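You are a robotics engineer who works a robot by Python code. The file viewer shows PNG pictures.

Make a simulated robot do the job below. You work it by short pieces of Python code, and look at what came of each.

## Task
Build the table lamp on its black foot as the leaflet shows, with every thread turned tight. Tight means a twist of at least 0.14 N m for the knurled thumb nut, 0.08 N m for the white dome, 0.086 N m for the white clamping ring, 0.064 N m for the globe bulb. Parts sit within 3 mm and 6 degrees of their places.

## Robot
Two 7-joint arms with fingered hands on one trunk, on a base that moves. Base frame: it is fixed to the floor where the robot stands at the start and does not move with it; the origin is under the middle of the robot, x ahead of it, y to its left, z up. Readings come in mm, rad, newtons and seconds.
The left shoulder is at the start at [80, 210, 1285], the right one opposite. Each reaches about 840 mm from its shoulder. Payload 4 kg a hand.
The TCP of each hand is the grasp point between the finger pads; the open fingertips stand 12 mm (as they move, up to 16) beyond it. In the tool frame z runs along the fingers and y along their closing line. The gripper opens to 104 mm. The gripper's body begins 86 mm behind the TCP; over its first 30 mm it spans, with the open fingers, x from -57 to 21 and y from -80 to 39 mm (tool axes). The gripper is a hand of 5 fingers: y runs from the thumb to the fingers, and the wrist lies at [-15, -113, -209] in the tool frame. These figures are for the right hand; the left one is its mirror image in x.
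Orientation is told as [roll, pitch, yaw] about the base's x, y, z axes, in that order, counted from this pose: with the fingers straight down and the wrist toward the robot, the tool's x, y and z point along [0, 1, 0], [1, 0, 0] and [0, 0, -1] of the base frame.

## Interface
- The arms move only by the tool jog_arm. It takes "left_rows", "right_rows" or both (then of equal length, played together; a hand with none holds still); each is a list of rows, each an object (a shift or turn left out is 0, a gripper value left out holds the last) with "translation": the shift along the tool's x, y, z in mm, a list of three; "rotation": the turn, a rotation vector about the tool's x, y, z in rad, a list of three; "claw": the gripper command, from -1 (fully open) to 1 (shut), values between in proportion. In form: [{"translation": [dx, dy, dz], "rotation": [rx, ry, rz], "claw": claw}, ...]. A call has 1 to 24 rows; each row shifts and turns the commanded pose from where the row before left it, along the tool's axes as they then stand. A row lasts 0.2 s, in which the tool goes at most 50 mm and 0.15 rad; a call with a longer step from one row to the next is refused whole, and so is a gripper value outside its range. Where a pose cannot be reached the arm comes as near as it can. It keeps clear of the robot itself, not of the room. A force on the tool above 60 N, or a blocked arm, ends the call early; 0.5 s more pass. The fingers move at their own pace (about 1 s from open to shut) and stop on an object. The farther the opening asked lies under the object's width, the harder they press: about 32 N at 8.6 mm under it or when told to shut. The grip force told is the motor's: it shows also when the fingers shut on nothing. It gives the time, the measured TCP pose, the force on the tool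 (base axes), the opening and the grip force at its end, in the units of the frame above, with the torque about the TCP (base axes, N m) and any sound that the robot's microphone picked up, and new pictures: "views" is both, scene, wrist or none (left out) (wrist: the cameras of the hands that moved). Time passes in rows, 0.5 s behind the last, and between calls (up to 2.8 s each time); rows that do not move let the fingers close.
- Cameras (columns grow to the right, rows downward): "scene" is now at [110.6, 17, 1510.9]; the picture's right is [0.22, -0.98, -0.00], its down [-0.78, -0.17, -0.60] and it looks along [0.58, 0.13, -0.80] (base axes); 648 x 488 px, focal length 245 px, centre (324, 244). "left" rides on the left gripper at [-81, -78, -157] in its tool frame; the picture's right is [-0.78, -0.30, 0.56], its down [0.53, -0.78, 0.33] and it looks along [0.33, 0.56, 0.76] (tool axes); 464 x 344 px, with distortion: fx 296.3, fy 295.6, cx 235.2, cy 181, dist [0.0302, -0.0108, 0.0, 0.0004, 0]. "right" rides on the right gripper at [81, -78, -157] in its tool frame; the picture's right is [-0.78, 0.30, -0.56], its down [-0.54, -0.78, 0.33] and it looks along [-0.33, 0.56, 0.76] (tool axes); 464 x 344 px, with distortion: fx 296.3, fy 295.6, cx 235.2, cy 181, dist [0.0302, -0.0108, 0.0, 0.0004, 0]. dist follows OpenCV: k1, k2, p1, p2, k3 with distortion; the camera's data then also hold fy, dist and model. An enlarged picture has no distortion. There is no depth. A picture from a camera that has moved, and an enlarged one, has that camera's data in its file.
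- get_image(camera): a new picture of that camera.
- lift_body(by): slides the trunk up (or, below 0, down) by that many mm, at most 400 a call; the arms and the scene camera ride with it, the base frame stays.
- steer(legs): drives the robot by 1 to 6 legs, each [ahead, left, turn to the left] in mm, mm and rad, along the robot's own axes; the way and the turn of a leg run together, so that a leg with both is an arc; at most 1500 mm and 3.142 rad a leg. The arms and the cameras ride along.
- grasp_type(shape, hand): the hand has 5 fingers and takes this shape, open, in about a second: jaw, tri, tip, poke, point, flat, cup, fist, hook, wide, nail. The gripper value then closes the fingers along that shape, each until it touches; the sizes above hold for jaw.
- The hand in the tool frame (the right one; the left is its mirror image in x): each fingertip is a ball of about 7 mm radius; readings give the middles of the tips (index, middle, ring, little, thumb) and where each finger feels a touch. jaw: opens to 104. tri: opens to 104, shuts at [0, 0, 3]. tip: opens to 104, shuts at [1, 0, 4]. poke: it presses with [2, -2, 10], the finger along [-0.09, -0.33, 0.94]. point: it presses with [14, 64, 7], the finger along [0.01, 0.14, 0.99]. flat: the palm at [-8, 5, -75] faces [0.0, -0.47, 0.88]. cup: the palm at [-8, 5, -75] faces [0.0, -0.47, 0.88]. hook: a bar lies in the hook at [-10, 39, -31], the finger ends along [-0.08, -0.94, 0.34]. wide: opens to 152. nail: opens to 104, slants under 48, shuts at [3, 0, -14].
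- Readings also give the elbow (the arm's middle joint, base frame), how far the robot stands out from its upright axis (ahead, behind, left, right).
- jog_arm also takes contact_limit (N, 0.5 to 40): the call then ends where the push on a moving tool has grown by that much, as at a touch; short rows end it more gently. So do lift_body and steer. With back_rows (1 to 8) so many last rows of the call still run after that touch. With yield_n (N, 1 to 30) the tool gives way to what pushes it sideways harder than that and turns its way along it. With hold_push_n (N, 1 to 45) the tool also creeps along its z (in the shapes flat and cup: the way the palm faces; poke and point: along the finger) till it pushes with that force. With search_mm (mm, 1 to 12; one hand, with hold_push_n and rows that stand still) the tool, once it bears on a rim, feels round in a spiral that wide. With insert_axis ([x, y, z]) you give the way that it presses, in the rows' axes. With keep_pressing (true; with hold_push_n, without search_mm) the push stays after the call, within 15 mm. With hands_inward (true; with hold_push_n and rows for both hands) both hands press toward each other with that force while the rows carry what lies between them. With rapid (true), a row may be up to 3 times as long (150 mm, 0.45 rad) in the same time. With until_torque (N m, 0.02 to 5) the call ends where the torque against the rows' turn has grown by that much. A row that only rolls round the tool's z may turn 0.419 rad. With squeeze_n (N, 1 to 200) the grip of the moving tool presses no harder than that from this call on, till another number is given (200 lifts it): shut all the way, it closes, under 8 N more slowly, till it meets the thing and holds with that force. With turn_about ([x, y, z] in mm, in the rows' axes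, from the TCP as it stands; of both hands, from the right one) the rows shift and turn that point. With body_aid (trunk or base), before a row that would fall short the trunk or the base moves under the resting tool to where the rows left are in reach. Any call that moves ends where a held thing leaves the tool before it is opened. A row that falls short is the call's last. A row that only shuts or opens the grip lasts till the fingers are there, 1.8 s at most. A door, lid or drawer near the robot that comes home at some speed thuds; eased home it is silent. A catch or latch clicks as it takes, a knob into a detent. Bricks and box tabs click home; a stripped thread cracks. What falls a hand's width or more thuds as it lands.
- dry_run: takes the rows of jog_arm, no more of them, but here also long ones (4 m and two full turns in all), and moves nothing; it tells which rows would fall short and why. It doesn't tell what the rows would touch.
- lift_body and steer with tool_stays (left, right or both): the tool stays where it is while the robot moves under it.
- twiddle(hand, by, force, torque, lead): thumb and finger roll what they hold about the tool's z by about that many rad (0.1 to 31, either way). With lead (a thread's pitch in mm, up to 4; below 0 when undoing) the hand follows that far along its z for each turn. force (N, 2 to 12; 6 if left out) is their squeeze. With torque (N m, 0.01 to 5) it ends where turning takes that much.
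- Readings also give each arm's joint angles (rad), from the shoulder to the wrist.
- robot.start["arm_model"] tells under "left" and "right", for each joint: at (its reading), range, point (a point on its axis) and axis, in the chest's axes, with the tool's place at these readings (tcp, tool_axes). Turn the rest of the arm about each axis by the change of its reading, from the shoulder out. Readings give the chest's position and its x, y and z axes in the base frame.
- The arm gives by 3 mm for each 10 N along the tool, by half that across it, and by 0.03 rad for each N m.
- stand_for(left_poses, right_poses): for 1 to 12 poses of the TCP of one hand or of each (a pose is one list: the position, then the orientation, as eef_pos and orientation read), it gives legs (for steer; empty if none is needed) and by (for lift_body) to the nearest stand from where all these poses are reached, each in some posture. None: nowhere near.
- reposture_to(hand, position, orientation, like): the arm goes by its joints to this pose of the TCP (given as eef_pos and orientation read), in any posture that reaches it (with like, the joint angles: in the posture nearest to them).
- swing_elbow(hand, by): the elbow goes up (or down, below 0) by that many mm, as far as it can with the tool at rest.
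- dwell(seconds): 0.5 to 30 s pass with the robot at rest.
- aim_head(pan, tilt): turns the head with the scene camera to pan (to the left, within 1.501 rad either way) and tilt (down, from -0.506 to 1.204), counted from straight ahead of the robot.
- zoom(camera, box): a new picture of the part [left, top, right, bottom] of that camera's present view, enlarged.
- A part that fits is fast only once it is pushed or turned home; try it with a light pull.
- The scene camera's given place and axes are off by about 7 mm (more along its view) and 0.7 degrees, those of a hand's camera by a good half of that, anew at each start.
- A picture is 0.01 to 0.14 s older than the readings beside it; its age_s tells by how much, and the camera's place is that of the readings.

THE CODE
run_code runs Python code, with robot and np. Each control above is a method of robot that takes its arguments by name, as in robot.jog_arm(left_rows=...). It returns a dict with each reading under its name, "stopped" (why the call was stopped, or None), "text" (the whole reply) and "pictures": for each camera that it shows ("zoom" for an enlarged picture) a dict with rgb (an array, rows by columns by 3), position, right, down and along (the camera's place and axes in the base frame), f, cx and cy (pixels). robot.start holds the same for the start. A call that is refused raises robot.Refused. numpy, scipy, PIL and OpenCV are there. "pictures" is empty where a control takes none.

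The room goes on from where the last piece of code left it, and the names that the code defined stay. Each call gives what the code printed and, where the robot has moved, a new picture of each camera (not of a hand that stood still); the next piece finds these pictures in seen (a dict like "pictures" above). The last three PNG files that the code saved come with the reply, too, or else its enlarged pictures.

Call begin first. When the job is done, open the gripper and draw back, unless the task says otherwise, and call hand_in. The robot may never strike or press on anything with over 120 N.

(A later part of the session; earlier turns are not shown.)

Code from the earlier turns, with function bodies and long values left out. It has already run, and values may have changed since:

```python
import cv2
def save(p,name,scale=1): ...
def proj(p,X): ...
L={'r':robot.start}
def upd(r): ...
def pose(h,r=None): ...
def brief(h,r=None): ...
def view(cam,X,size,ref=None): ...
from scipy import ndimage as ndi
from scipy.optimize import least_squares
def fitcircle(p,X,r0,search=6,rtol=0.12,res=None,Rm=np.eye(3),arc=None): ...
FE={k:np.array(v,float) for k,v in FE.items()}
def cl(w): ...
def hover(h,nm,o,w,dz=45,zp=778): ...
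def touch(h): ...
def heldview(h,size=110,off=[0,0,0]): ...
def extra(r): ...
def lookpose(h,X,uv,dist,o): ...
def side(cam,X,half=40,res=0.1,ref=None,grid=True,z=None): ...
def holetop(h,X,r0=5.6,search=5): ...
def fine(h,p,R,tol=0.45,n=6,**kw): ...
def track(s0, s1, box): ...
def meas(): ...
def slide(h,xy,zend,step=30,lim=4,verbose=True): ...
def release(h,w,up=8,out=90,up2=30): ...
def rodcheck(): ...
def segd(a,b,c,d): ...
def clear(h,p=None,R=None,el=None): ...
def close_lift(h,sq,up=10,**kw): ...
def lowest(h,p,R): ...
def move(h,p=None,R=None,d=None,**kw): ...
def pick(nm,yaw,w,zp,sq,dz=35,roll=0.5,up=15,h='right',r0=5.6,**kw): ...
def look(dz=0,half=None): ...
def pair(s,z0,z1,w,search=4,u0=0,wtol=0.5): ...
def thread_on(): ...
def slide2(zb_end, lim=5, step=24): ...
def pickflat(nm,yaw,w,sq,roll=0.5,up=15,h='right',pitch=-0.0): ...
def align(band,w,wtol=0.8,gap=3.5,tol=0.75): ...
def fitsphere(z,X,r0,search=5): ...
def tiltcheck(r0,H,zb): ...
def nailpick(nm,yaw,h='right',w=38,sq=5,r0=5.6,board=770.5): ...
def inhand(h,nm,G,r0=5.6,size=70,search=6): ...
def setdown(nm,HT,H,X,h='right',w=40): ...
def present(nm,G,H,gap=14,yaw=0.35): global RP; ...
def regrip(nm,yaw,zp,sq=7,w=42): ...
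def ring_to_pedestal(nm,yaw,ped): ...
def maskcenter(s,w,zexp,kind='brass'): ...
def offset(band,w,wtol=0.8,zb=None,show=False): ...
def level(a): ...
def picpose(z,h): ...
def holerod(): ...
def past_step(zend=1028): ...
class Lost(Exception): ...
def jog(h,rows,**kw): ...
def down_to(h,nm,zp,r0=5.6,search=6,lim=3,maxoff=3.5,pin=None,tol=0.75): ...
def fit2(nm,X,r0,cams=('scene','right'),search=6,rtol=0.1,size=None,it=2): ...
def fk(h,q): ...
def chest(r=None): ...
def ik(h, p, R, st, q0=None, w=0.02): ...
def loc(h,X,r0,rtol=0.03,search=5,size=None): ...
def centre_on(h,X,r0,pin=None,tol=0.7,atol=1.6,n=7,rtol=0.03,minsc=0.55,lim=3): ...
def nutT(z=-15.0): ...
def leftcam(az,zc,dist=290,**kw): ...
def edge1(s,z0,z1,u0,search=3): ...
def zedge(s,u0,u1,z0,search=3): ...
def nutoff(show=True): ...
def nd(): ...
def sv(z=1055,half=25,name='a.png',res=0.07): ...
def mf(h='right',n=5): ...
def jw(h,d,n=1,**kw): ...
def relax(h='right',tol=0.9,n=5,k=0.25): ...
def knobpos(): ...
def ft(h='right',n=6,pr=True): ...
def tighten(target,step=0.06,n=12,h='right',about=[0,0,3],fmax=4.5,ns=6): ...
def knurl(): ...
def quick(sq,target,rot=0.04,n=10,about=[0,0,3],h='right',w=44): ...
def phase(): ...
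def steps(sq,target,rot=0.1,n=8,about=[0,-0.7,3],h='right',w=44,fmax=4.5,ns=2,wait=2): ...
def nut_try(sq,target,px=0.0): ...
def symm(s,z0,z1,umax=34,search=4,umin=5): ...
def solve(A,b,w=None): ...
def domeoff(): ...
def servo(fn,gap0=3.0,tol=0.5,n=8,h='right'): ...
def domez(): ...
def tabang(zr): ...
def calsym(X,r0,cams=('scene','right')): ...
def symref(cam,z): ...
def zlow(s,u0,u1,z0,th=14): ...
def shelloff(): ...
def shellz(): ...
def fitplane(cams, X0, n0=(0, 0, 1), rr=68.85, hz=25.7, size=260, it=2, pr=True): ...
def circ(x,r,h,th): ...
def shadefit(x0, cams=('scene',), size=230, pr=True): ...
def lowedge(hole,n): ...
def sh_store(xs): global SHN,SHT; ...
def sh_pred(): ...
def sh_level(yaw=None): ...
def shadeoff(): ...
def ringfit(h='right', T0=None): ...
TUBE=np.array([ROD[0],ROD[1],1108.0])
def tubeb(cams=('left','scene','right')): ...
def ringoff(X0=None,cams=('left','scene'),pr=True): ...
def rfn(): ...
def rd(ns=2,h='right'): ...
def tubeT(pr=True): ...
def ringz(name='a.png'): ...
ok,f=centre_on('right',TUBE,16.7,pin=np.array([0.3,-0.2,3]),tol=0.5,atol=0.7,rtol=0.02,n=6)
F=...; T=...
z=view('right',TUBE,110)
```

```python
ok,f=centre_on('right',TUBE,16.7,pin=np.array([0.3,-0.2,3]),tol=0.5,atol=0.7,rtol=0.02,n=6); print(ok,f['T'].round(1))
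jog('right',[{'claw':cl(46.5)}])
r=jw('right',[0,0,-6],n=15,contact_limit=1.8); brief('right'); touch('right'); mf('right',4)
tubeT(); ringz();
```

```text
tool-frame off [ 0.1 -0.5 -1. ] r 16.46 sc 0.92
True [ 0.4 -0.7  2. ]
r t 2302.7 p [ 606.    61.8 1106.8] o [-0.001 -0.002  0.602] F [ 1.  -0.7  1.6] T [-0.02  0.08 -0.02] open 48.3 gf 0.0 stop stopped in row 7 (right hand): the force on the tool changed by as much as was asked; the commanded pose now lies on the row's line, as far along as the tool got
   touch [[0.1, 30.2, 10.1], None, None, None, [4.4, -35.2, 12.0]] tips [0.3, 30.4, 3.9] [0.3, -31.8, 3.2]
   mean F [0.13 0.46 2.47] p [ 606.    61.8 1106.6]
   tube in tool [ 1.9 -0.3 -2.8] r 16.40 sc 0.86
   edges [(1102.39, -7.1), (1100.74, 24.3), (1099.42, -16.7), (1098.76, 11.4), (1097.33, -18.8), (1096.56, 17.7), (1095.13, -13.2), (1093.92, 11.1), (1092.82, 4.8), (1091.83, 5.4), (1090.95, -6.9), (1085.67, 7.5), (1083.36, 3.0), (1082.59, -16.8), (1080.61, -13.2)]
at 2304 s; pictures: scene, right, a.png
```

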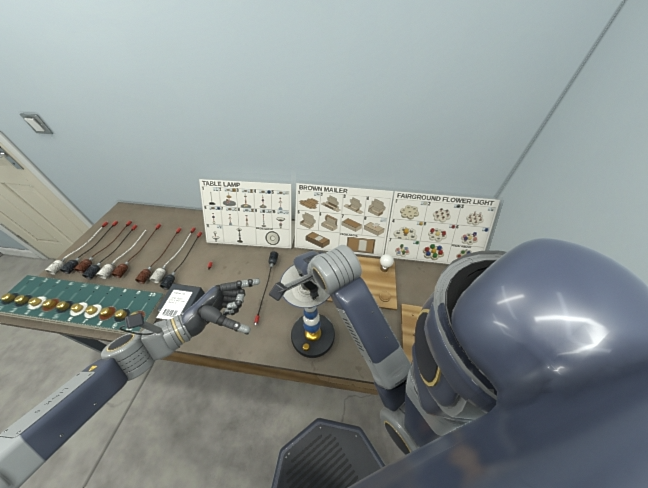

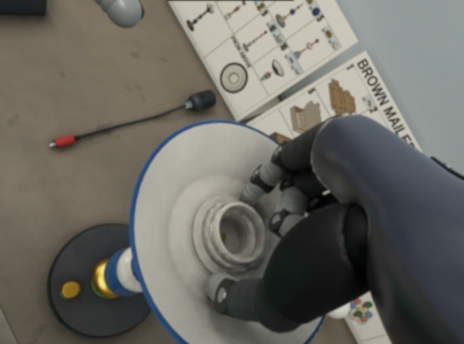

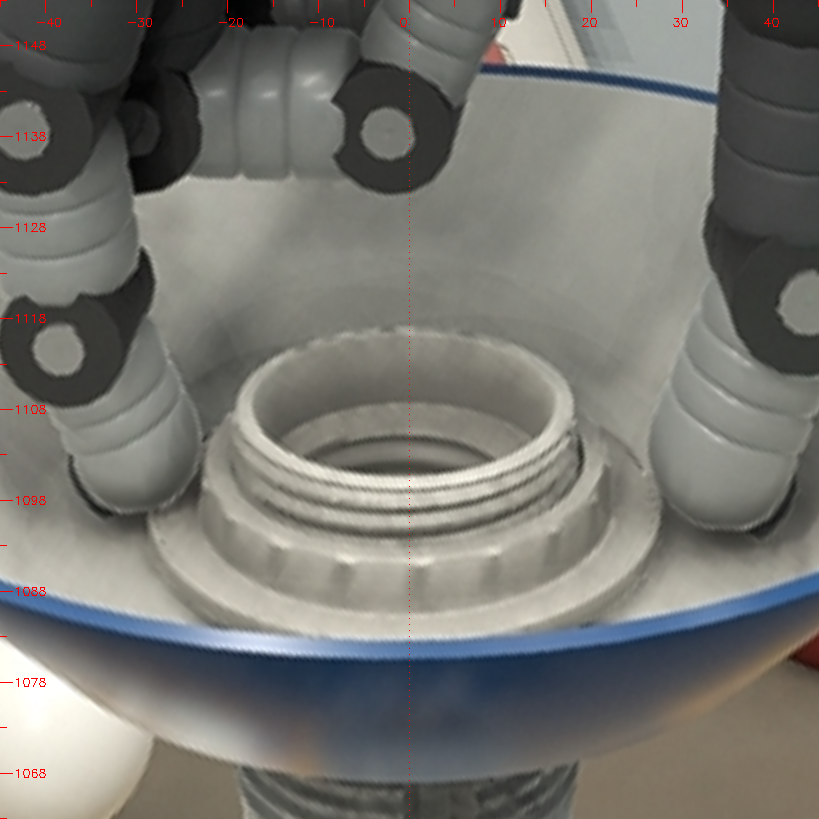

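```python
jog('right',[{'translation':[0.3,1.3,-1.0]}]); brief('right'); touch('right'); tubeT(); ringz('b.png')
r=upd(robot.twiddle(hand='right',by=1.5,force=2.5,lead=1.0,torque=0.06)); extra(r); brief('right'); touch('right')
ringz(); tubeT();
```

```text
r t 2304.5 p [ 606.3   61.6 1107.6] o [-0.001  0.     0.602] F [-0.5 -0.3 -0.1] T [ 0.03 -0.01 -0.02] open 49.3 gf 0.1 stop None
   touch None tips [0.3, 30.4, 3.9] [-0.1, -33.1, 3.1]
   tube in tool [ 1.3 -1.1 -1.7] r 16.48 sc 0.87
   edges [(1102.06, -7.0), (1100.41, 24.0), (1099.09, -17.4), (1098.43, 11.9), (1096.89, -17.5), (1096.12, 16.0), (1094.69, -11.7), (1093.59, 11.3), (1092.49, 4.0), (1091.5, 5.2), (1090.62, -6.0), (1085.34, 6.5), (1083.14, 2.6), (1082.37, -14.9), (1080.39, -13.7)]
  >> fingers rolled: 1.152
  >> strokes: 2
  >> stopped: the twist at the wrist rose to the torque asked for
r t 2311.5 p [ 606.3   61.8 1107.8] o [-0.001 -0.002  0.602] F [-1.   0.8  0. ] T [-0.02  0.04 -0.03] open 49.3 gf 0.1 stop the twist at the wrist rose to the torque asked for
   touch [None, None, None, None, [4.3, -38.0, 11.6]] tips [-0.9, 32.1, 3.4] [-0.4, -32.9, 2.9]
   edges [(1102.06, -6.2), (1100.41, 21.5), (1099.09, -15.5), (1098.43, 10.5), (1096.89, -14.6), (1096.12, 13.5), (1094.58, -9.8), (1093.48, 14.1), (1091.28, 3.0), (1090.4, -3.8), (1085.01, 5.3), (1083.03, 2.2), (1082.26, -12.9), (1080.28, -12.3)]
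   tube in tool [ 1.1 -1.2 -1.5] r 16.47 sc 0.87
at 2311 s; pictures: scene, b.png, a.png
```

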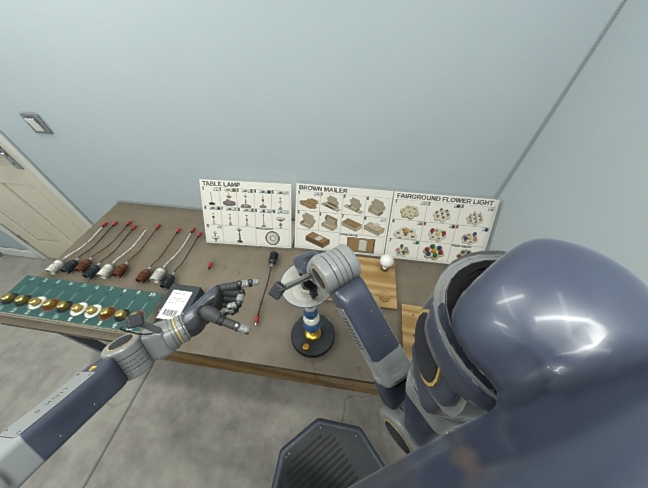

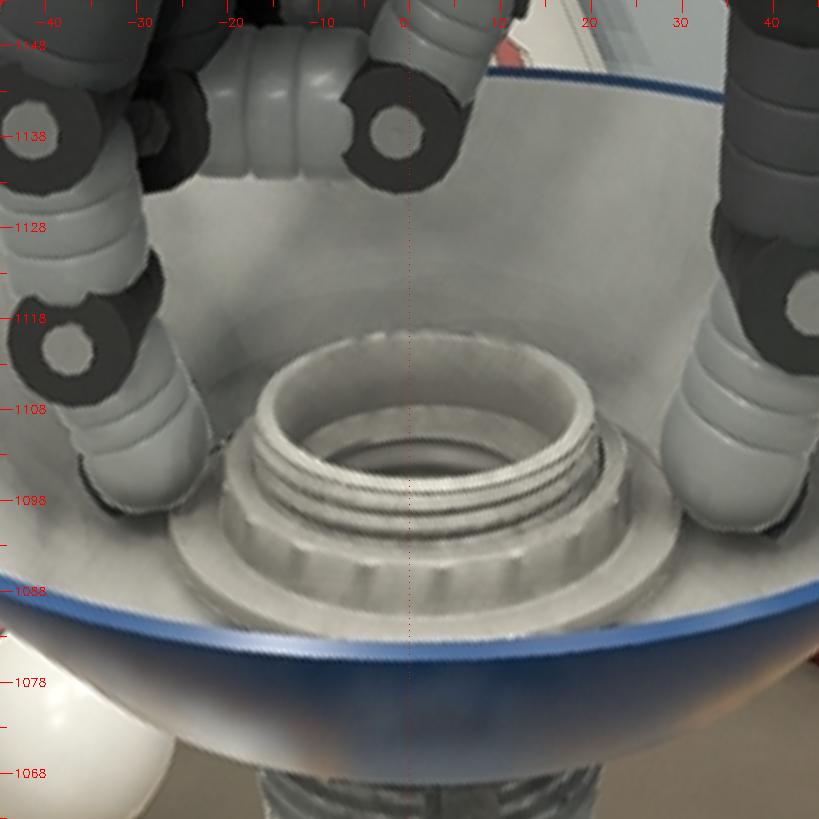

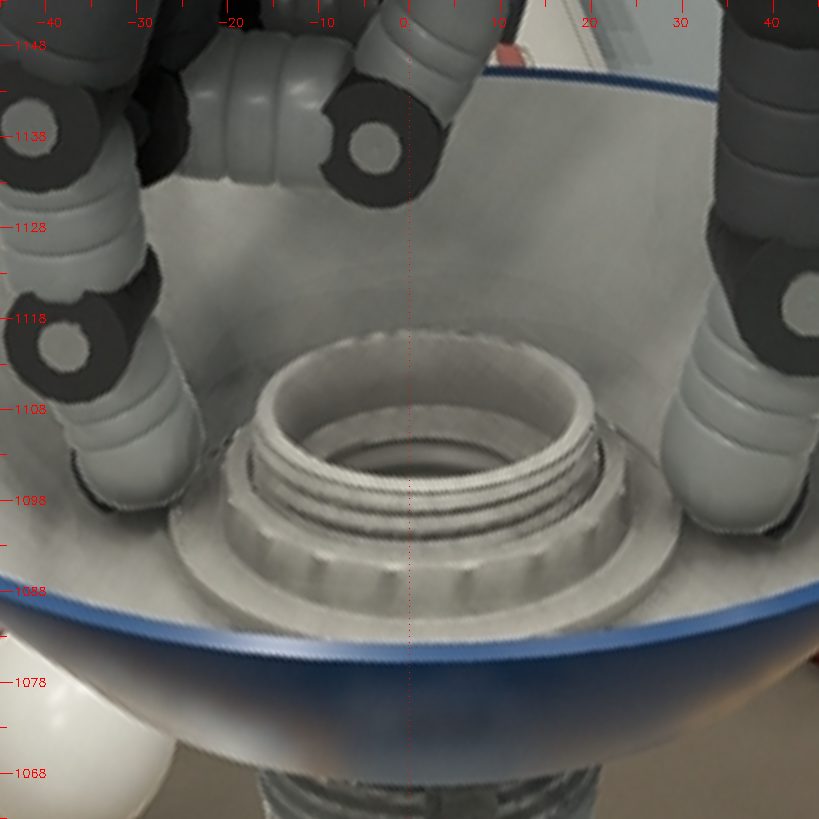

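```python
def ribs(pr=True):
    z=view('left',TUBE,120); f=fitcircle(z,TUBE,16.7,search=7,rtol=0.015,res=0.12); C=f['X']
    az=np.radians(128); ph=az+np.linspace(-0.785,0.785,160,endpoint=False); out=0; g=z['rgb'].astype(np.float32).mean(2)
    for dz in (-7.6,-8.2,-8.8,-9.4):
        P=np.stack([C[0]+22.2*np.cos(ph),C[1]+22.2*np.sin(ph),np.full_like(ph,1108+dz)],1); uv=proj(z,P)
        v=ndi.map_coordinates(g,[uv[:,1],uv[:,0]],order=1); v=v-np.polyval(np.polyfit(ph-az,v,2),ph-az); out=out+(v*np.exp(16j*ph)).mean()
    a=np.angle(out)/16
    if pr: print('   rib phase %.3f rad (mod 0.393) amp %.1f'%(a,abs(out)))
    return a
ribs(); ribs()
jog('right',[{'translation':[0.2,0.3,-0.4]}]); brief('right'); touch('right')
jog('right',[{'claw':1}],squeeze_n=4); jog('right',[{}]*1); T,F=rd(); ribs()
for i in range(5):
    if np.hypot(*F[:2])>3.8 or T>0.115 or L['r']['right_opening']<38.5: break
    jog('right',[{'rotation':[0,0,0.02]}]*2,turn_about=[0.3,-0.2,3]); T,F=rd(); ribs()
ringz();
```

```text
rib phase -0.090 rad (mod 0.393) amp 16.3
   rib phase -0.090 rad (mod 0.393) amp 15.3
r t 2312.1 p [ 608.1   63.2 1107.6] o [-0.001 -0.002  0.602] F [-0.5 -0.3 -0.4] T [-0.   -0.01 -0.02] open 49.9 gf 0.0 stop None
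   touch None tips [0.7, 32.2, 3.8] [0.2, -33.5, 2.3]
   yaw 0.60 z 1109.3 Tz [ 0.03 -0.02  0.02] mean 0.010 Ftool [ 0.3  1.2 -1.6] gf 3.4 open 37.9 touch [[0.4, 21.9, 5.8], [0.5, -22.9, 6.3]]
   rib phase -0.088 rad (mod 0.393) amp 16.9
   edges [(1102.06, -7.3), (1100.52, 25.3), (1099.09, -18.1), (1098.54, 13.0), (1097.0, -17.6), (1096.23, 15.9), (1094.69, -11.6), (1093.59, 15.8), (1091.28, 3.7), (1090.4, -4.1), (1085.01, 6.5), (1083.14, 2.5), (1082.48, -14.8), (1080.39, -14.3)]
at 2314 s; pictures: scene, right, a.png
```

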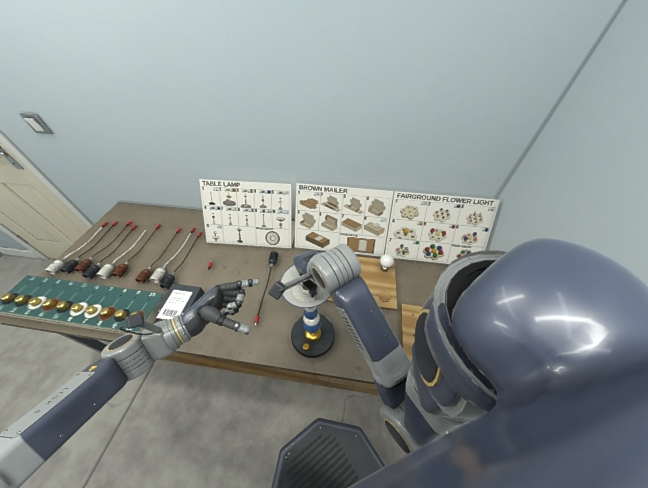

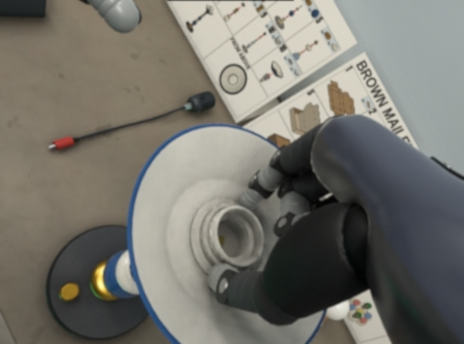

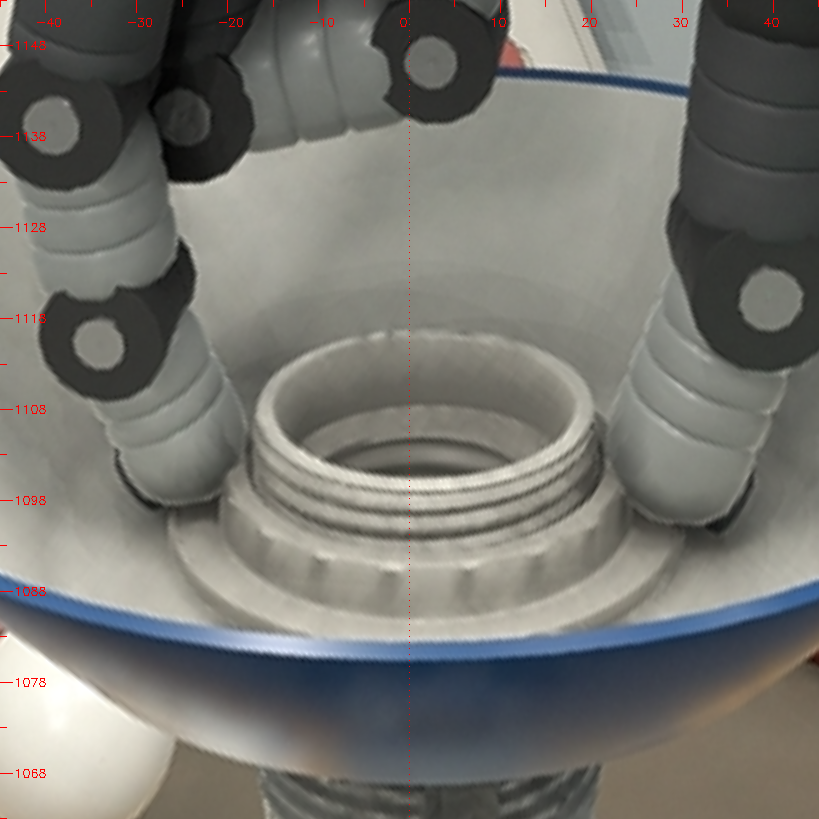

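```python
jog('right',[{'translation':[0,0.3,1.0]}]); T,F=rd()
for i in range(5):
    if np.hypot(*F[:2])>3.8 or T>0.115 or L['r']['right_opening']<36.5: break
    jog('right',[{'rotation':[0,0,0.02]}]*2,turn_about=[0.3,-0.2,3]); T,F=rd(); ribs()
ringz();
```

```text
yaw 0.60 z 1109.4 Tz [0.   0.   0.04] mean 0.013 Ftool [ 0.9  1.6 -1.2] gf 3.9 open 38.0 touch [[0.9, 21.9, 7.4], [0.6, -22.5, 5.8]]
   yaw 0.56 z 1108.2 Tz [0.02 0.06 0.08] mean 0.053 Ftool [ 0.9  0.2 -2.9] gf 3.6 open 38.3 touch [[0.4, 23.3, 5.9], [-0.5, -22.5, 5.1]]
   rib phase -0.089 rad (mod 0.393) amp 17.0
   yaw 0.52 z 1108.4 Tz [0.06 0.03 0.04] mean 0.043 Ftool [ 0.2  1.2 -3.8] gf 4.3 open 38.3 touch [[0.1, 22.1, 6.0], [-1.6, -23.1, 5.4]]
   rib phase -0.093 rad (mod 0.393) amp 16.0
   yaw 0.48 z 1108.7 Tz [0.1  0.12 0.14] mean 0.120 Ftool [ 0.5  1.3 -4.1] gf 4.1 open 38.1 touch [[0.2, 22.1, 6.9], [-0.8, -22.9, 5.8]]
   rib phase -0.098 rad (mod 0.393) amp 17.0
   edges [(1102.72, -6.7), (1101.07, 20.5), (1099.64, -13.6), (1099.09, 8.9), (1097.55, -17.1), (1096.78, 16.1), (1095.35, -12.1), (1094.14, 13.5), (1091.83, 2.9), (1091.06, -3.9), (1085.56, 4.7), (1082.81, -12.4), (1080.72, -12.4)]
at 2319 s; pictures: scene, right, a.png
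```

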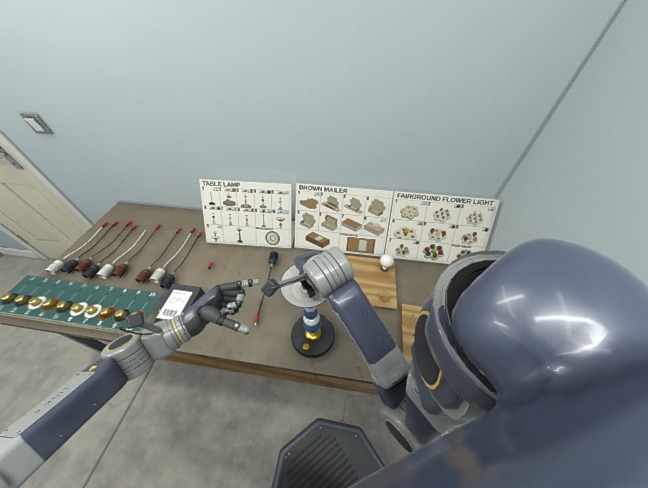

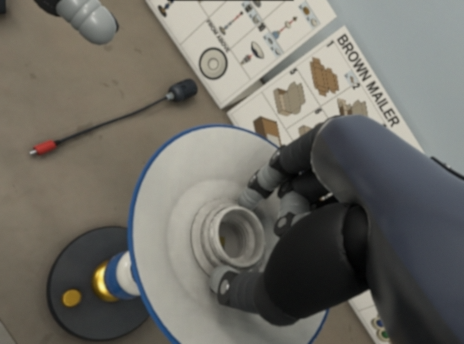

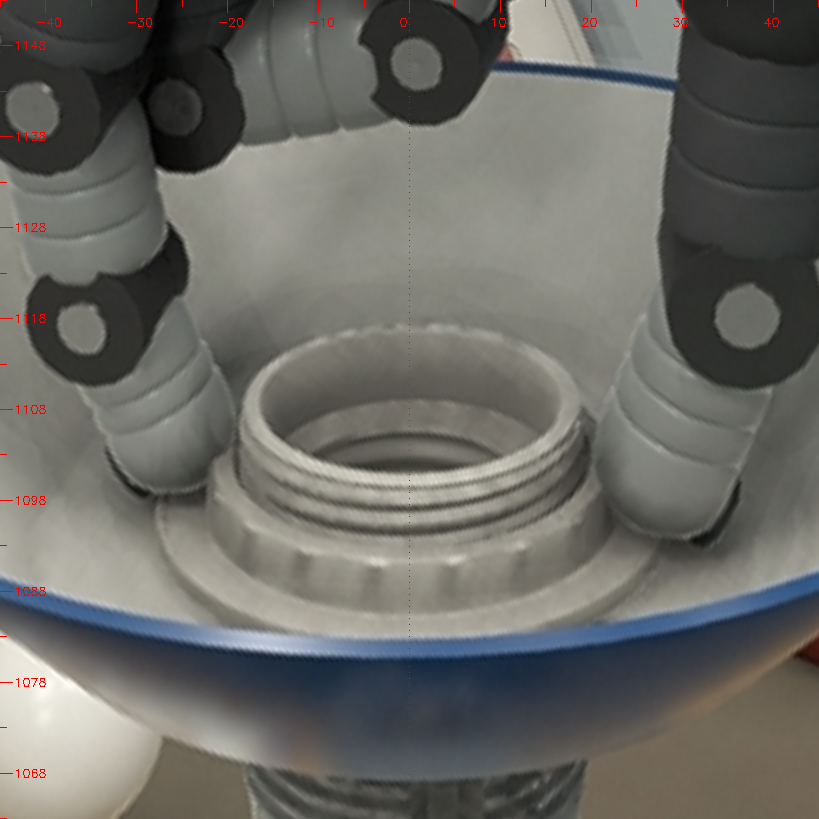

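```python
T,F=rd(5); ribs()
if T<0.14:
    jog('right',[{'rotation':[0,0,0.015]}]*2,turn_about=[0.3,-0.2,3]); T,F=rd(5); ribs()
if T<0.125 and L['r']['right_opening']>36.5:
    jog('right',[{'rotation':[0,0,0.015]}]*2,turn_about=[0.3,-0.2,3]); T,F=rd(5); ribs()
ringz('b.png')
jog('right',[{'claw':cl(50)}]); T,F=rd(5); ribs(); ringz(); knobpos()
```

```text
yaw 0.48 z 1108.6 Tz [0.14 0.12 0.12 0.13 0.13 0.11] mean 0.125 Ftool [ 0.5  1.1 -3.6] gf 4.0 open 38.1 touch [[-0.4, 22.6, 6.0], [-1.1, -23.0, 4.6]]
   rib phase -0.096 rad (mod 0.393) amp 16.5
   yaw 0.46 z 1109.3 Tz [0.13 0.14 0.15 0.14 0.14 0.12] mean 0.137 Ftool [ 0.5  0.9 -2.3] gf 3.6 open 38.0 touch [[0.0, 22.2, 7.6], [-1.0, -23.4, 5.7]]
   rib phase -0.104 rad (mod 0.393) amp 16.1
   edges [(1102.72, -7.5), (1101.07, 22.8), (1099.75, -15.0), (1099.09, 10.0), (1097.66, -18.7), (1096.89, 17.7), (1095.35, -12.8), (1094.25, 14.3), (1091.83, 3.0), (1091.06, -4.4), (1085.56, 5.2), (1083.58, 2.5), (1082.92, -13.6), (1080.83, -14.0)]
   yaw 0.45 z 1107.4 Tz [-0.01  0.   -0.01  0.01 -0.02 -0.01] mean -0.007 Ftool [ 0.1  0.  -0.2] gf 0.0 open 52.7 touch [[4.8, -38.1, 11.8]]
   rib phase -0.093 rad (mod 0.393) amp 16.0
   edges [(1102.72, -7.1), (1101.18, 22.0), (1099.75, -14.5), (1099.2, 10.5), (1097.66, -18.4), (1096.89, 17.1), (1095.46, -12.5), (1094.25, 13.5), (1091.94, 2.6), (1091.17, -3.9), (1085.67, 4.4), (1083.69, 2.3), (1082.92, -13.0), (1080.94, -13.1)]
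   knob [552.94  74.79 800.  ] r 9.50 sc 0.98
at 2326 s; pictures: scene, right, b.png, a.png
```

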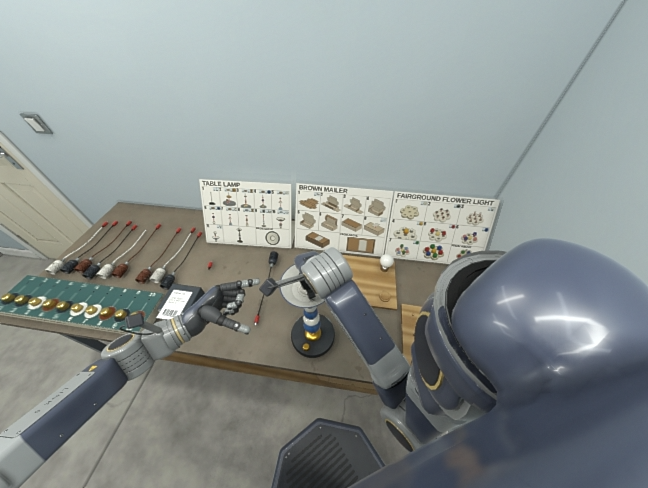

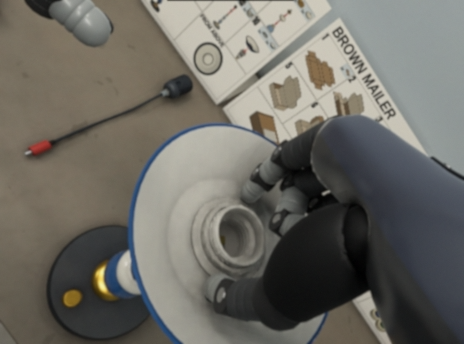

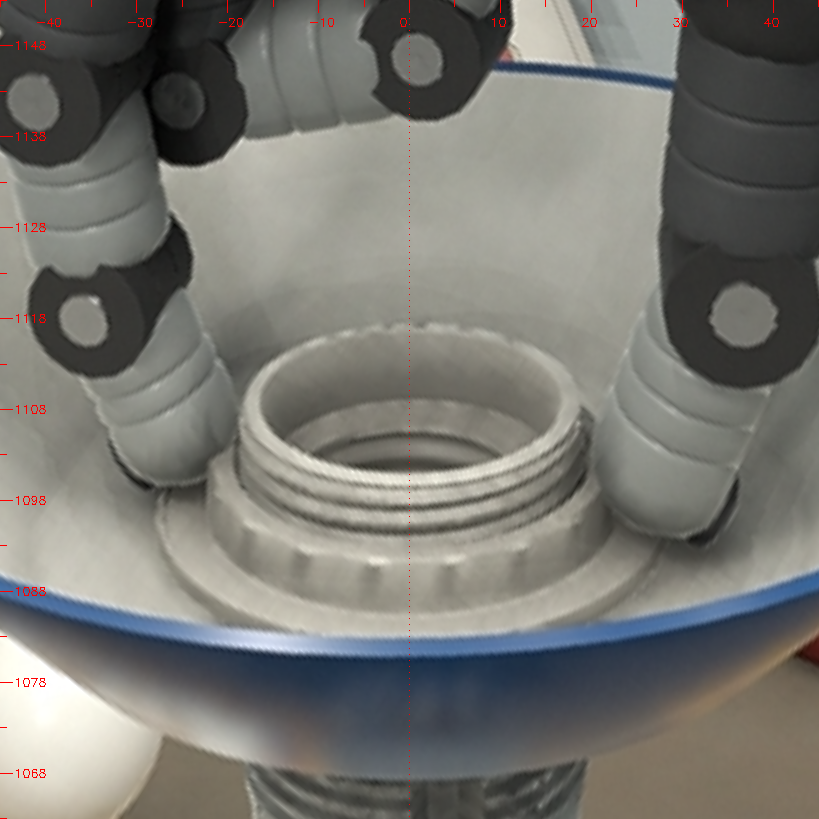

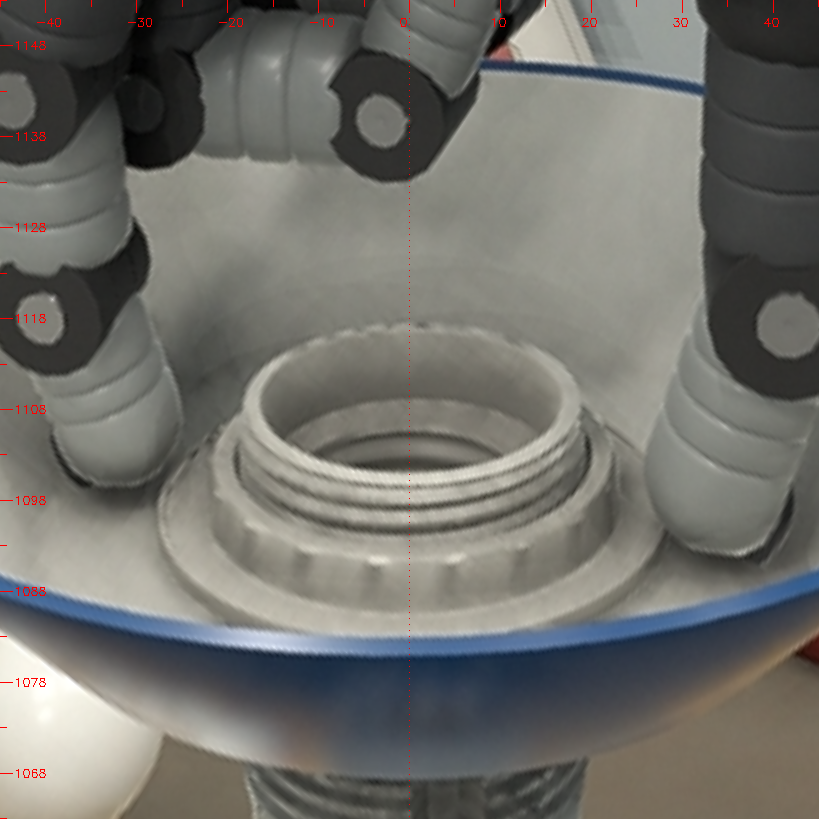

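```python
jw('right',[0,0,25],n=6); move('right',p=[640,-20,1185],R=[0,0,0.8],step=15,astep=0.08); clear('right')
move('right',p=[690,-170,1150],R=[0,0,0.8],step=20,astep=0.08); clear('right')
x,hole,n,zs=shadefit([608,62,1117,0,0]); save(zs[0]['rgb'],'b.png',1.3)
ringz()
r=upd(robot.lift_body(by=-150,tool_stays='left')); extra(r); brief('right'); brief('left'); print(chest()[0]); clear('left')
```

```text
r t 2329.3 p [ 641.6  -20.  1186. ] o [-0.     0.001  0.793] F [-0.2  1.1  0.1] T [ 0.01  0.   -0.03] open 53.2 gf 0.0 stop None
   clr rod: forearm 221 wrist 214 cam 229 palm 154 | elbow [ 429. -185. 1138.] wrist [ 573. -111. 1395.] q [ 0.92  0.29 -0.46  2.28  0.44 -1.9  -0.21]
r t 2332.1 p [ 690.7 -167.3 1145.6] o [0.004 0.002 0.804] F [0.4 0.1 0.2] T [0.   0.01 0.02] open 53.2 gf 0.0 stop None
   clr rod: forearm 266 wrist 296 cam 273 palm 248 | elbow [ 421. -207. 1139.] wrist [ 624. -259. 1355.] q [ 1.32  0.29 -0.24  2.03  0.69 -1.91 -0.76]
   rim [ 608.8   62.6 1117.2] tilt deg [0.6 0.8] hole [ 608.6   62.3 1091.5] n [180] rms 0.01
   edges [(1102.83, -8.2), (1101.18, 26.5), (1099.86, -17.2), (1099.2, 10.0), (1097.66, -18.6), (1096.89, 15.5), (1095.46, -11.0), (1094.25, 13.2), (1092.93, 5.4), (1091.28, -4.6), (1085.67, 8.7), (1083.58, 2.8), (1082.81, -18.2), (1080.83, -13.1)]
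r t 2335.0 p [ 689.6 -167.6  995.5] o [0.004 0.002 0.804] F [-0.1 -0.   0.9] T [ 0.01 -0.   -0.02] open 53.2 gf 0.1 stop None
l t 2335.0 p [ 513.9  170.2 1157.6] o [-1.451  0.003  0.137] F [ 0.6 -0.6 -0.6] T [0.01 0.02 0.04] open 98.7 gf 0.0 stop None
[ 166.174  -62.019 1281.5  ]
   clr rod: forearm 328 wrist 267 cam 292 palm 197 | elbow [  86.  441. 1229.] wrist [ 373.  362. 1168.] q [ 0.74  1.39 -1.82  1.64 -0.04  0.58  2.8 ]
at 2335 s; pictures: scene, right, b.png, a.png
```

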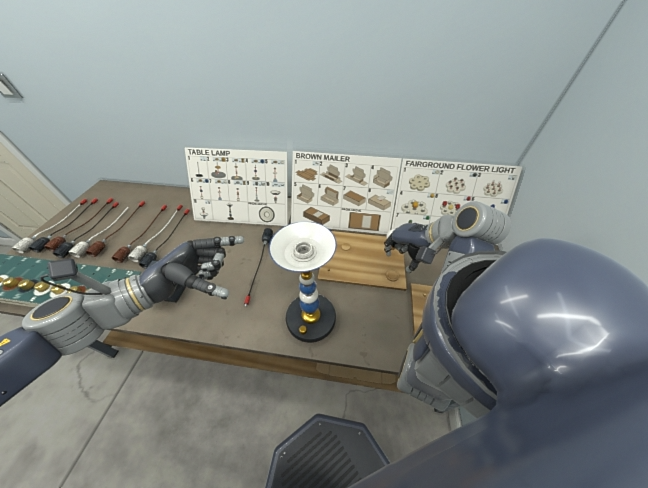

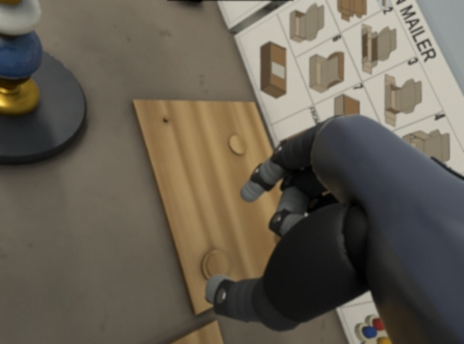

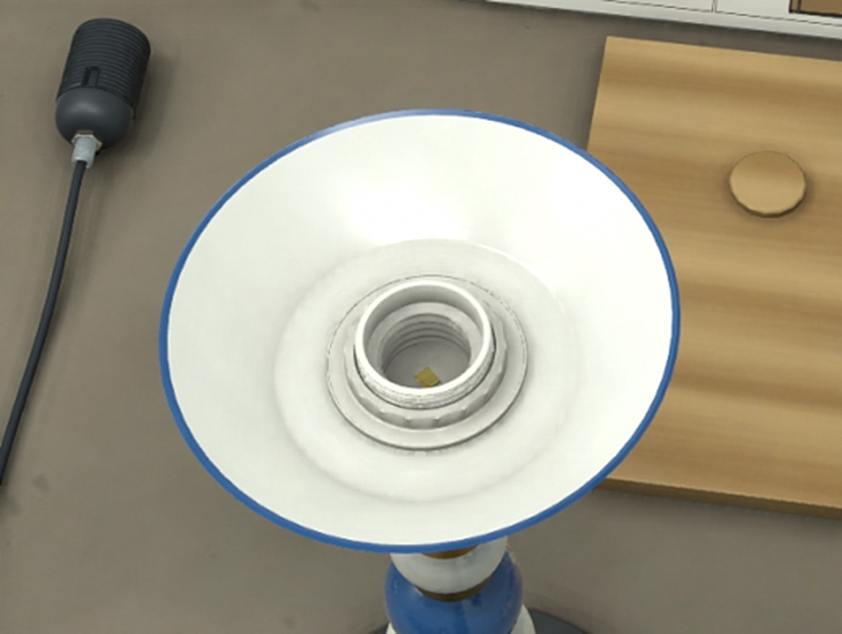

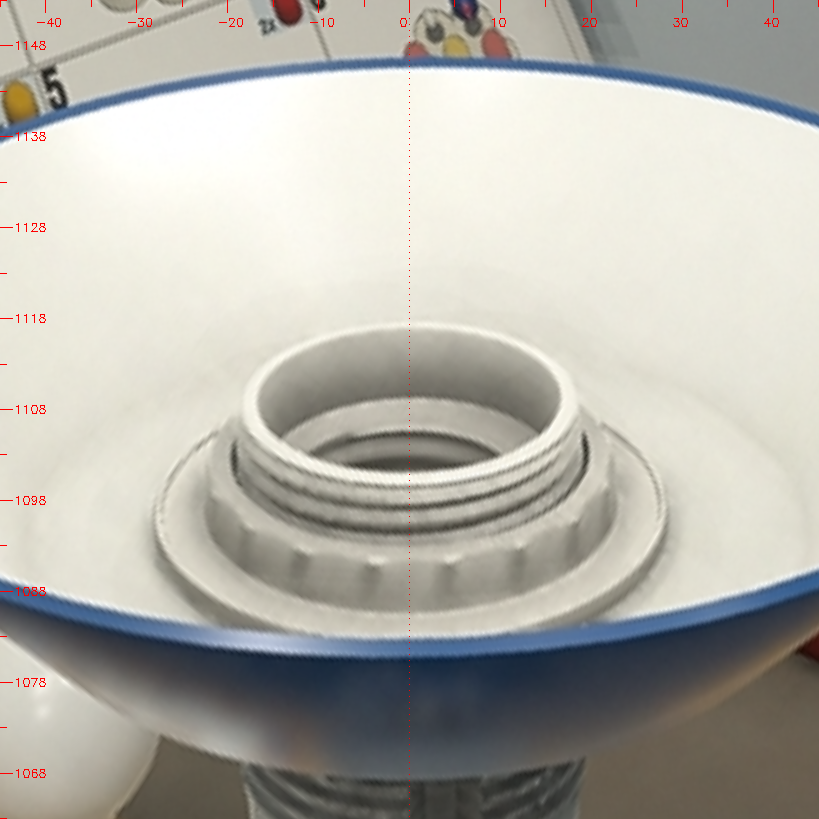

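```python
XB=FE['bulb'].copy()
move('right',p=[800,-203,940],R=[0,0,0.2],step=25,astep=0.1,claw=cl(72)); clear('right')
z=view('scene',XB+[0,0,-20],150); save(z['rgb'],'b.png',1.3)
move('right',p=[932,-203,900],R=[0,0,0.0],step=20,astep=0.1); clear('right')
z=view('right',XB+[0,0,-10],130); f=fitsphere(z,XB,25,search=8); print(f['X'].round(1),f['r'],f['score'])
save(z['rgb'],'a.png',1.6); save(f['vis'],'c.png')
```

```text
r t 2337.0 p [ 800.5 -204.6  939.4] o [0.    0.001 0.196] F [0.2 0.6 0.1] T [-0.02 -0.02  0.05] open 77.2 gf 0.1 stop None
   clr rod: forearm 233 wrist 262 cam 192 palm 276 | elbow [ 437. -204.  996.] wrist [ 693. -241. 1149.] q [ 1.18  0.33 -0.24  1.74  0.3  -1.44 -0.32]
r t 2338.8 p [ 932.3 -202.2  901.2] o [ 0.    -0.001  0.006] F [0.1 0.2 0.5] T [ 0.01 -0.04  0.01] open 77.2 gf 0.1 stop None
   clr rod: forearm 220 wrist 296 cam 271 palm 330 | elbow [ 525. -210. 1032.] wrist [ 819. -218. 1110.] q [ 1.    0.65 -0.24  1.14  0.17 -1.13 -0.04]
[ 935.2 -201.9  831.2] 26.375052773705654 0.531676173210144
at 2339 s; pictures: scene, right, b.png, a.png, c.png
```

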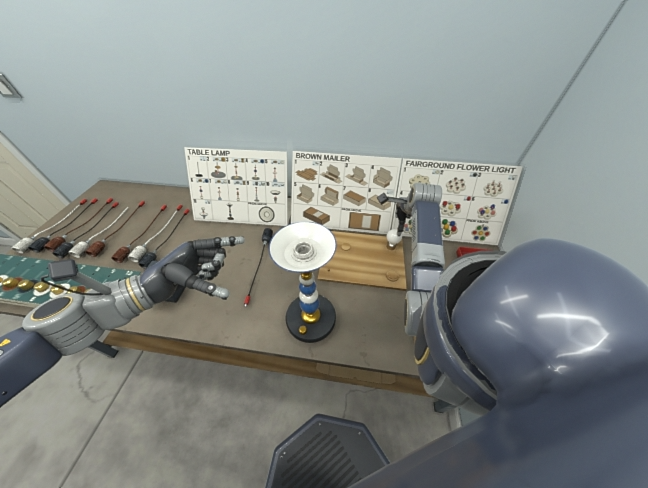

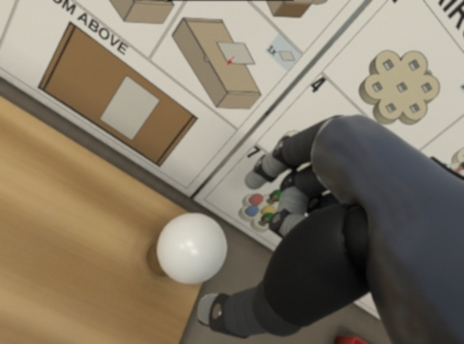

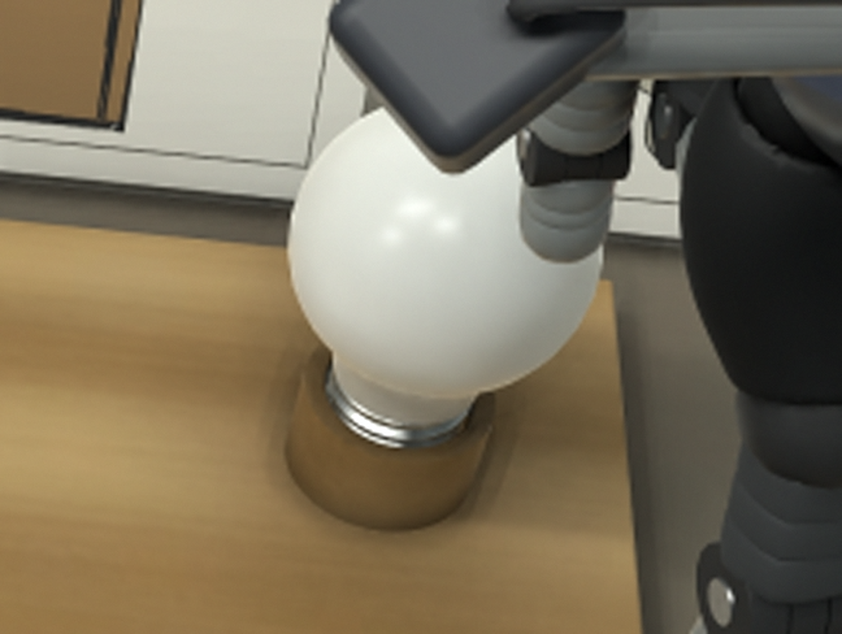

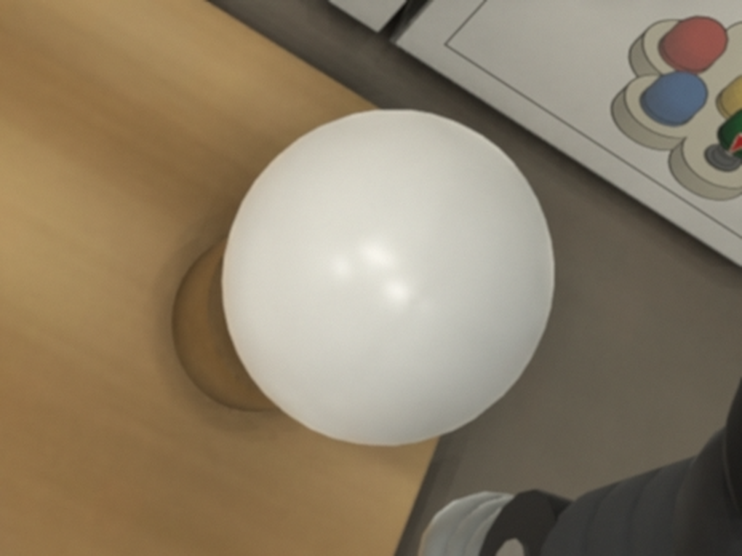

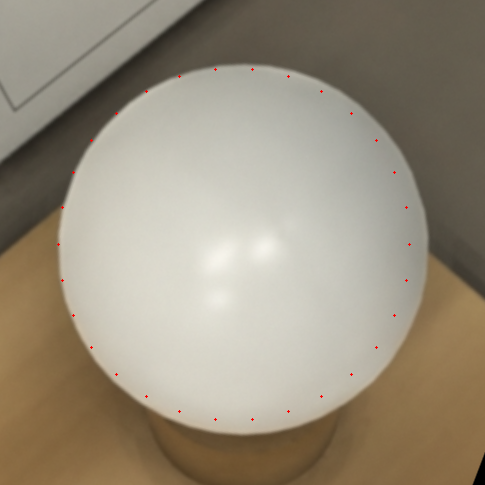

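```python
def sph(cam,X,r0,search=6,size=None):
    z=view(cam,X,size or 120); f=fitsphere(z,X,r0,search=search); o=z['position']; d=f['X']-o; D=np.linalg.norm(d)
    return dict(o=o,d=d/D,a=np.arctan(f['r']/np.linalg.norm(np.array(X)-o)),f=f,z=z,cam=cam)
def sphsolve(obs,X,r):
    def res(x):
        out=[]
        for ob in obs:
            v=x[:3]-ob['o']; D=np.linalg.norm(v); w=0.4 if ob['cam']=='scene' else 1
            out+=list(w*(v-(v@ob['d'])*ob['d'])); out.append(w*4*(D*np.sin(ob['a'])-x[3]))
        return np.array(out)
    s=least_squares(res,list(X)+[r]); print('  centre',s.x[:3].round(1),'r %.2f'%s.x[3],'res',np.abs(s.fun).reshape(-1,4).max(1).round(1),'sc',[round(o['f']['score'],2) for o in obs]); return s.x
obs=[sph('right',XB,27.6)]
for p_,yw in (([880,-203,900],0.0),([925,-250,885],0.0),([932,-190,885],-0.6)):
    move('right',p=p_,R=[0,0,yw],step=20,astep=0.1,quiet=True); obs.append(sph('right',XB,27.6)); obs.append(sph('scene',XB,27.6,size=150))
obs=[o for o in obs if o['f']['score']>0.7]
x=sphsolve(obs,XB,27.6); x2=sphsolve([o for o in obs if o['cam']=='right'],XB,27.6)
save(np.hstack([cv2.resize(o['f']['vis'],(250,250)) for o in obs]),'a.png')
```

```text
centre [ 934.8 -202.9  830.5] r 27.58 res [0.8 0.2 0.4 0.1 0.3] sc [1.0, 0.96, 1.0, 0.83, 0.98]
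  centre [ 934.8 -202.9  830.5] r 27.59 res [0.8 0.2 0.4 0.3] sc [1.0, 0.96, 1.0, 0.98]
at 2343 s; pictures: scene, right, a.png
```

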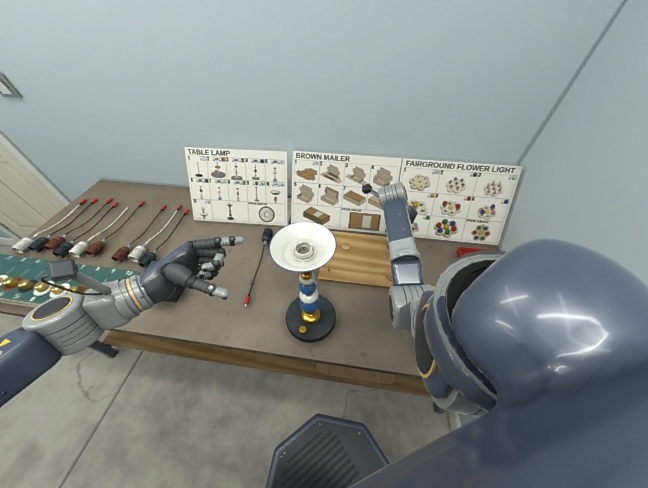

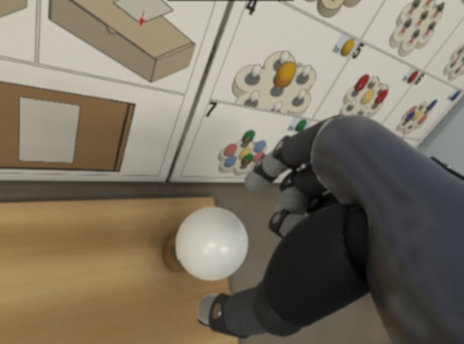

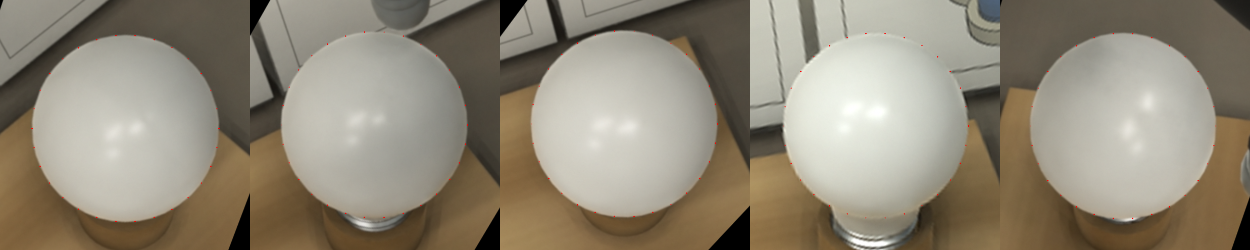

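```python
XB=x[:3].copy(); RB=27.56
def bulbT(X=None,pr=True):
    p,R=pose('right'); X=XB if X is None else X
    ob=sph('right',X,RB,search=5,size=110); C=ob['o']+ob['d']*RB/np.sin(ob['a']); pp,RR=picpose(ob['z'],'right'); T=RR.T@(C-pp)
    if pr: print('   bulb in tool',T.round(2),'world',C.round(1),'sc %.2f'%ob['f']['score'])
    return T,ob
move('right',p=[XB[0],XB[1],880],R=[0,0,0],step=15,astep=0.1,claw=cl(66)); T,ob=bulbT()
move('right',d=[T[1]+0.5,T[0]-0.4,-25],step=6,contact_limit=3); T,ob=bulbT()
move('right',d=[(T[1]+0.5)*0.8,(T[0]-0.4)*0.8,-(T[2]-3.3)+4],step=3,contact_limit=2); T,ob=bulbT(); touch('right')
save(ob['z']['rgb'],'a.png',1.6); save(ob['f']['vis'],'b.png'); print(L['r']['right_fingertips'])
```

```text
r t 2344.8 p [ 932.1 -202.4  882.2] o [-0.004 -0.006  0.003] F [ 0.5 -0.2  0.4] T [-0.   -0.03  0.04] open 67.2 gf 0.0 stop None
   bulb in tool [ 1.75  1.96 50.81] world [ 934.7 -202.6  830.3] sc 1.00
r t 2346.1 p [ 935.6 -201.8  856.6] o [-0.002 -0.002  0.002] F [-0.6 -0.3 -0.5] T [ 0.02 -0.01  0.01] open 67.2 gf 0.1 stop None
   bulb in tool [ 0.92 -1.79 24.88] world [ 934.4 -203.2  830.5] sc 0.96
r t 2348.0 p [ 933.3 -202.5  838.4] o [-0.002 -0.004  0.002] F [ 0.4 -0.1 -0.3] T [-0.03 -0.02  0.03] open 67.2 gf 0.1 stop None
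   bulb in tool [ 0.26 -0.    7.55] world [ 934.  -202.1  829.7] sc 0.79
   touch None tips [0.5, 42.0, 3.9] [-0.1, -42.0, 2.7]
[[0.5, 42.0, 3.9], [-9.1, -2.5, -47.7], [-25.5, -6.7, -54.9], [-36.4, -7.7, -61.0], [-0.1, -42.0, 2.7]]
at 2348 s; pictures: scene, right, a.png, b.png
```

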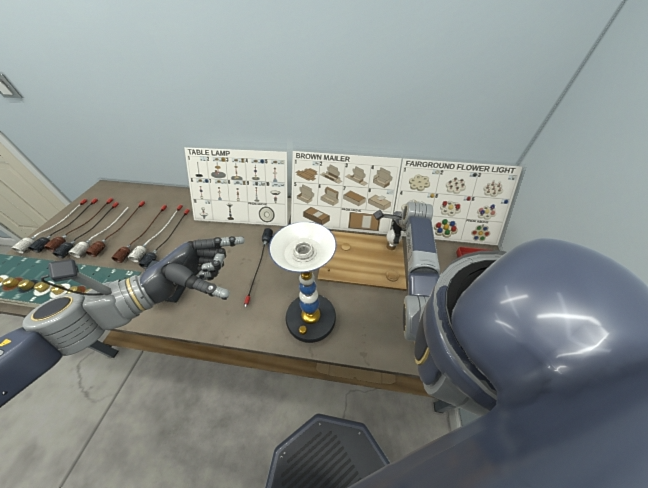

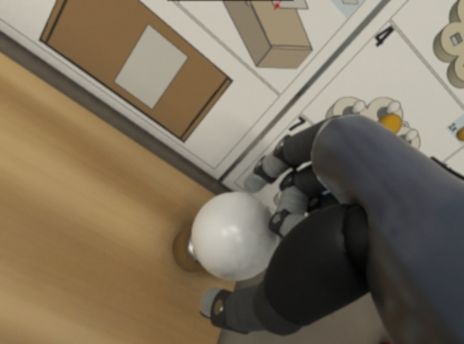

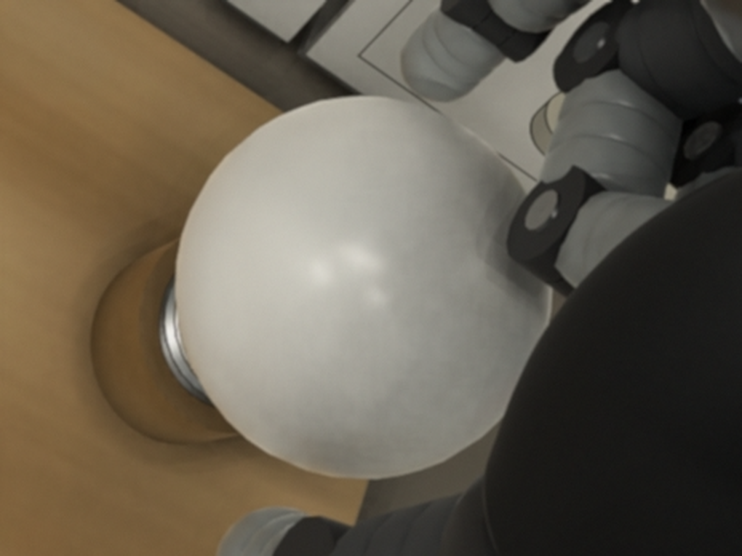

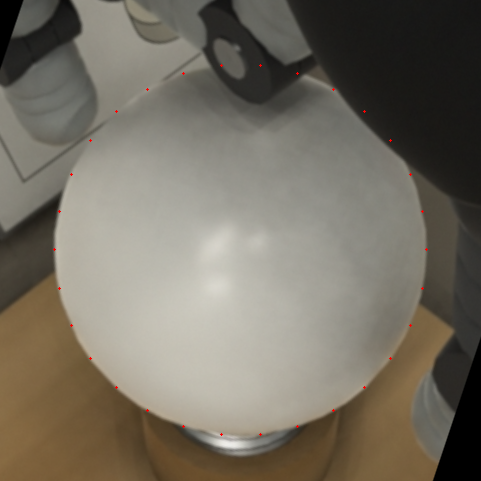

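```python
jog('right',[{'claw':cl(59)}]); touch('right')
r=jw('right',[0.3,0,-4.2],n=8,contact_limit=1.8); brief('right'); touch('right'); mf('right',4); T,ob=bulbT()
save(ob['z']['rgb'],'a.png',1.6)
z=view('scene',XB+[0,0,0],150); save(z['rgb'],'b.png',1.3)
```

```text
touch None tips [0.5, 38.5, 4.0] [-0.5, -37.9, 3.3]
r t 2350.9 p [ 932.2 -201.6  834.3] o [-0.002 -0.004  0.002] F [0.  0.3 1.4] T [-0.   -0.01  0.01] open 60.5 gf 0.2 stop None
   touch [None, [-6.7, 2.5, -23.8], None, None, None] tips [0.5, 38.5, 4.0] [-0.5, -37.9, 3.3]
   mean F [ 0.2  -0.1   0.29] p [ 932.5 -201.5  834.2]
   bulb in tool [0.04 0.97 4.09] world [ 934.3 -202.5  830.3] sc 0.78
at 2352 s; pictures: scene, right, a.png, b.png
```

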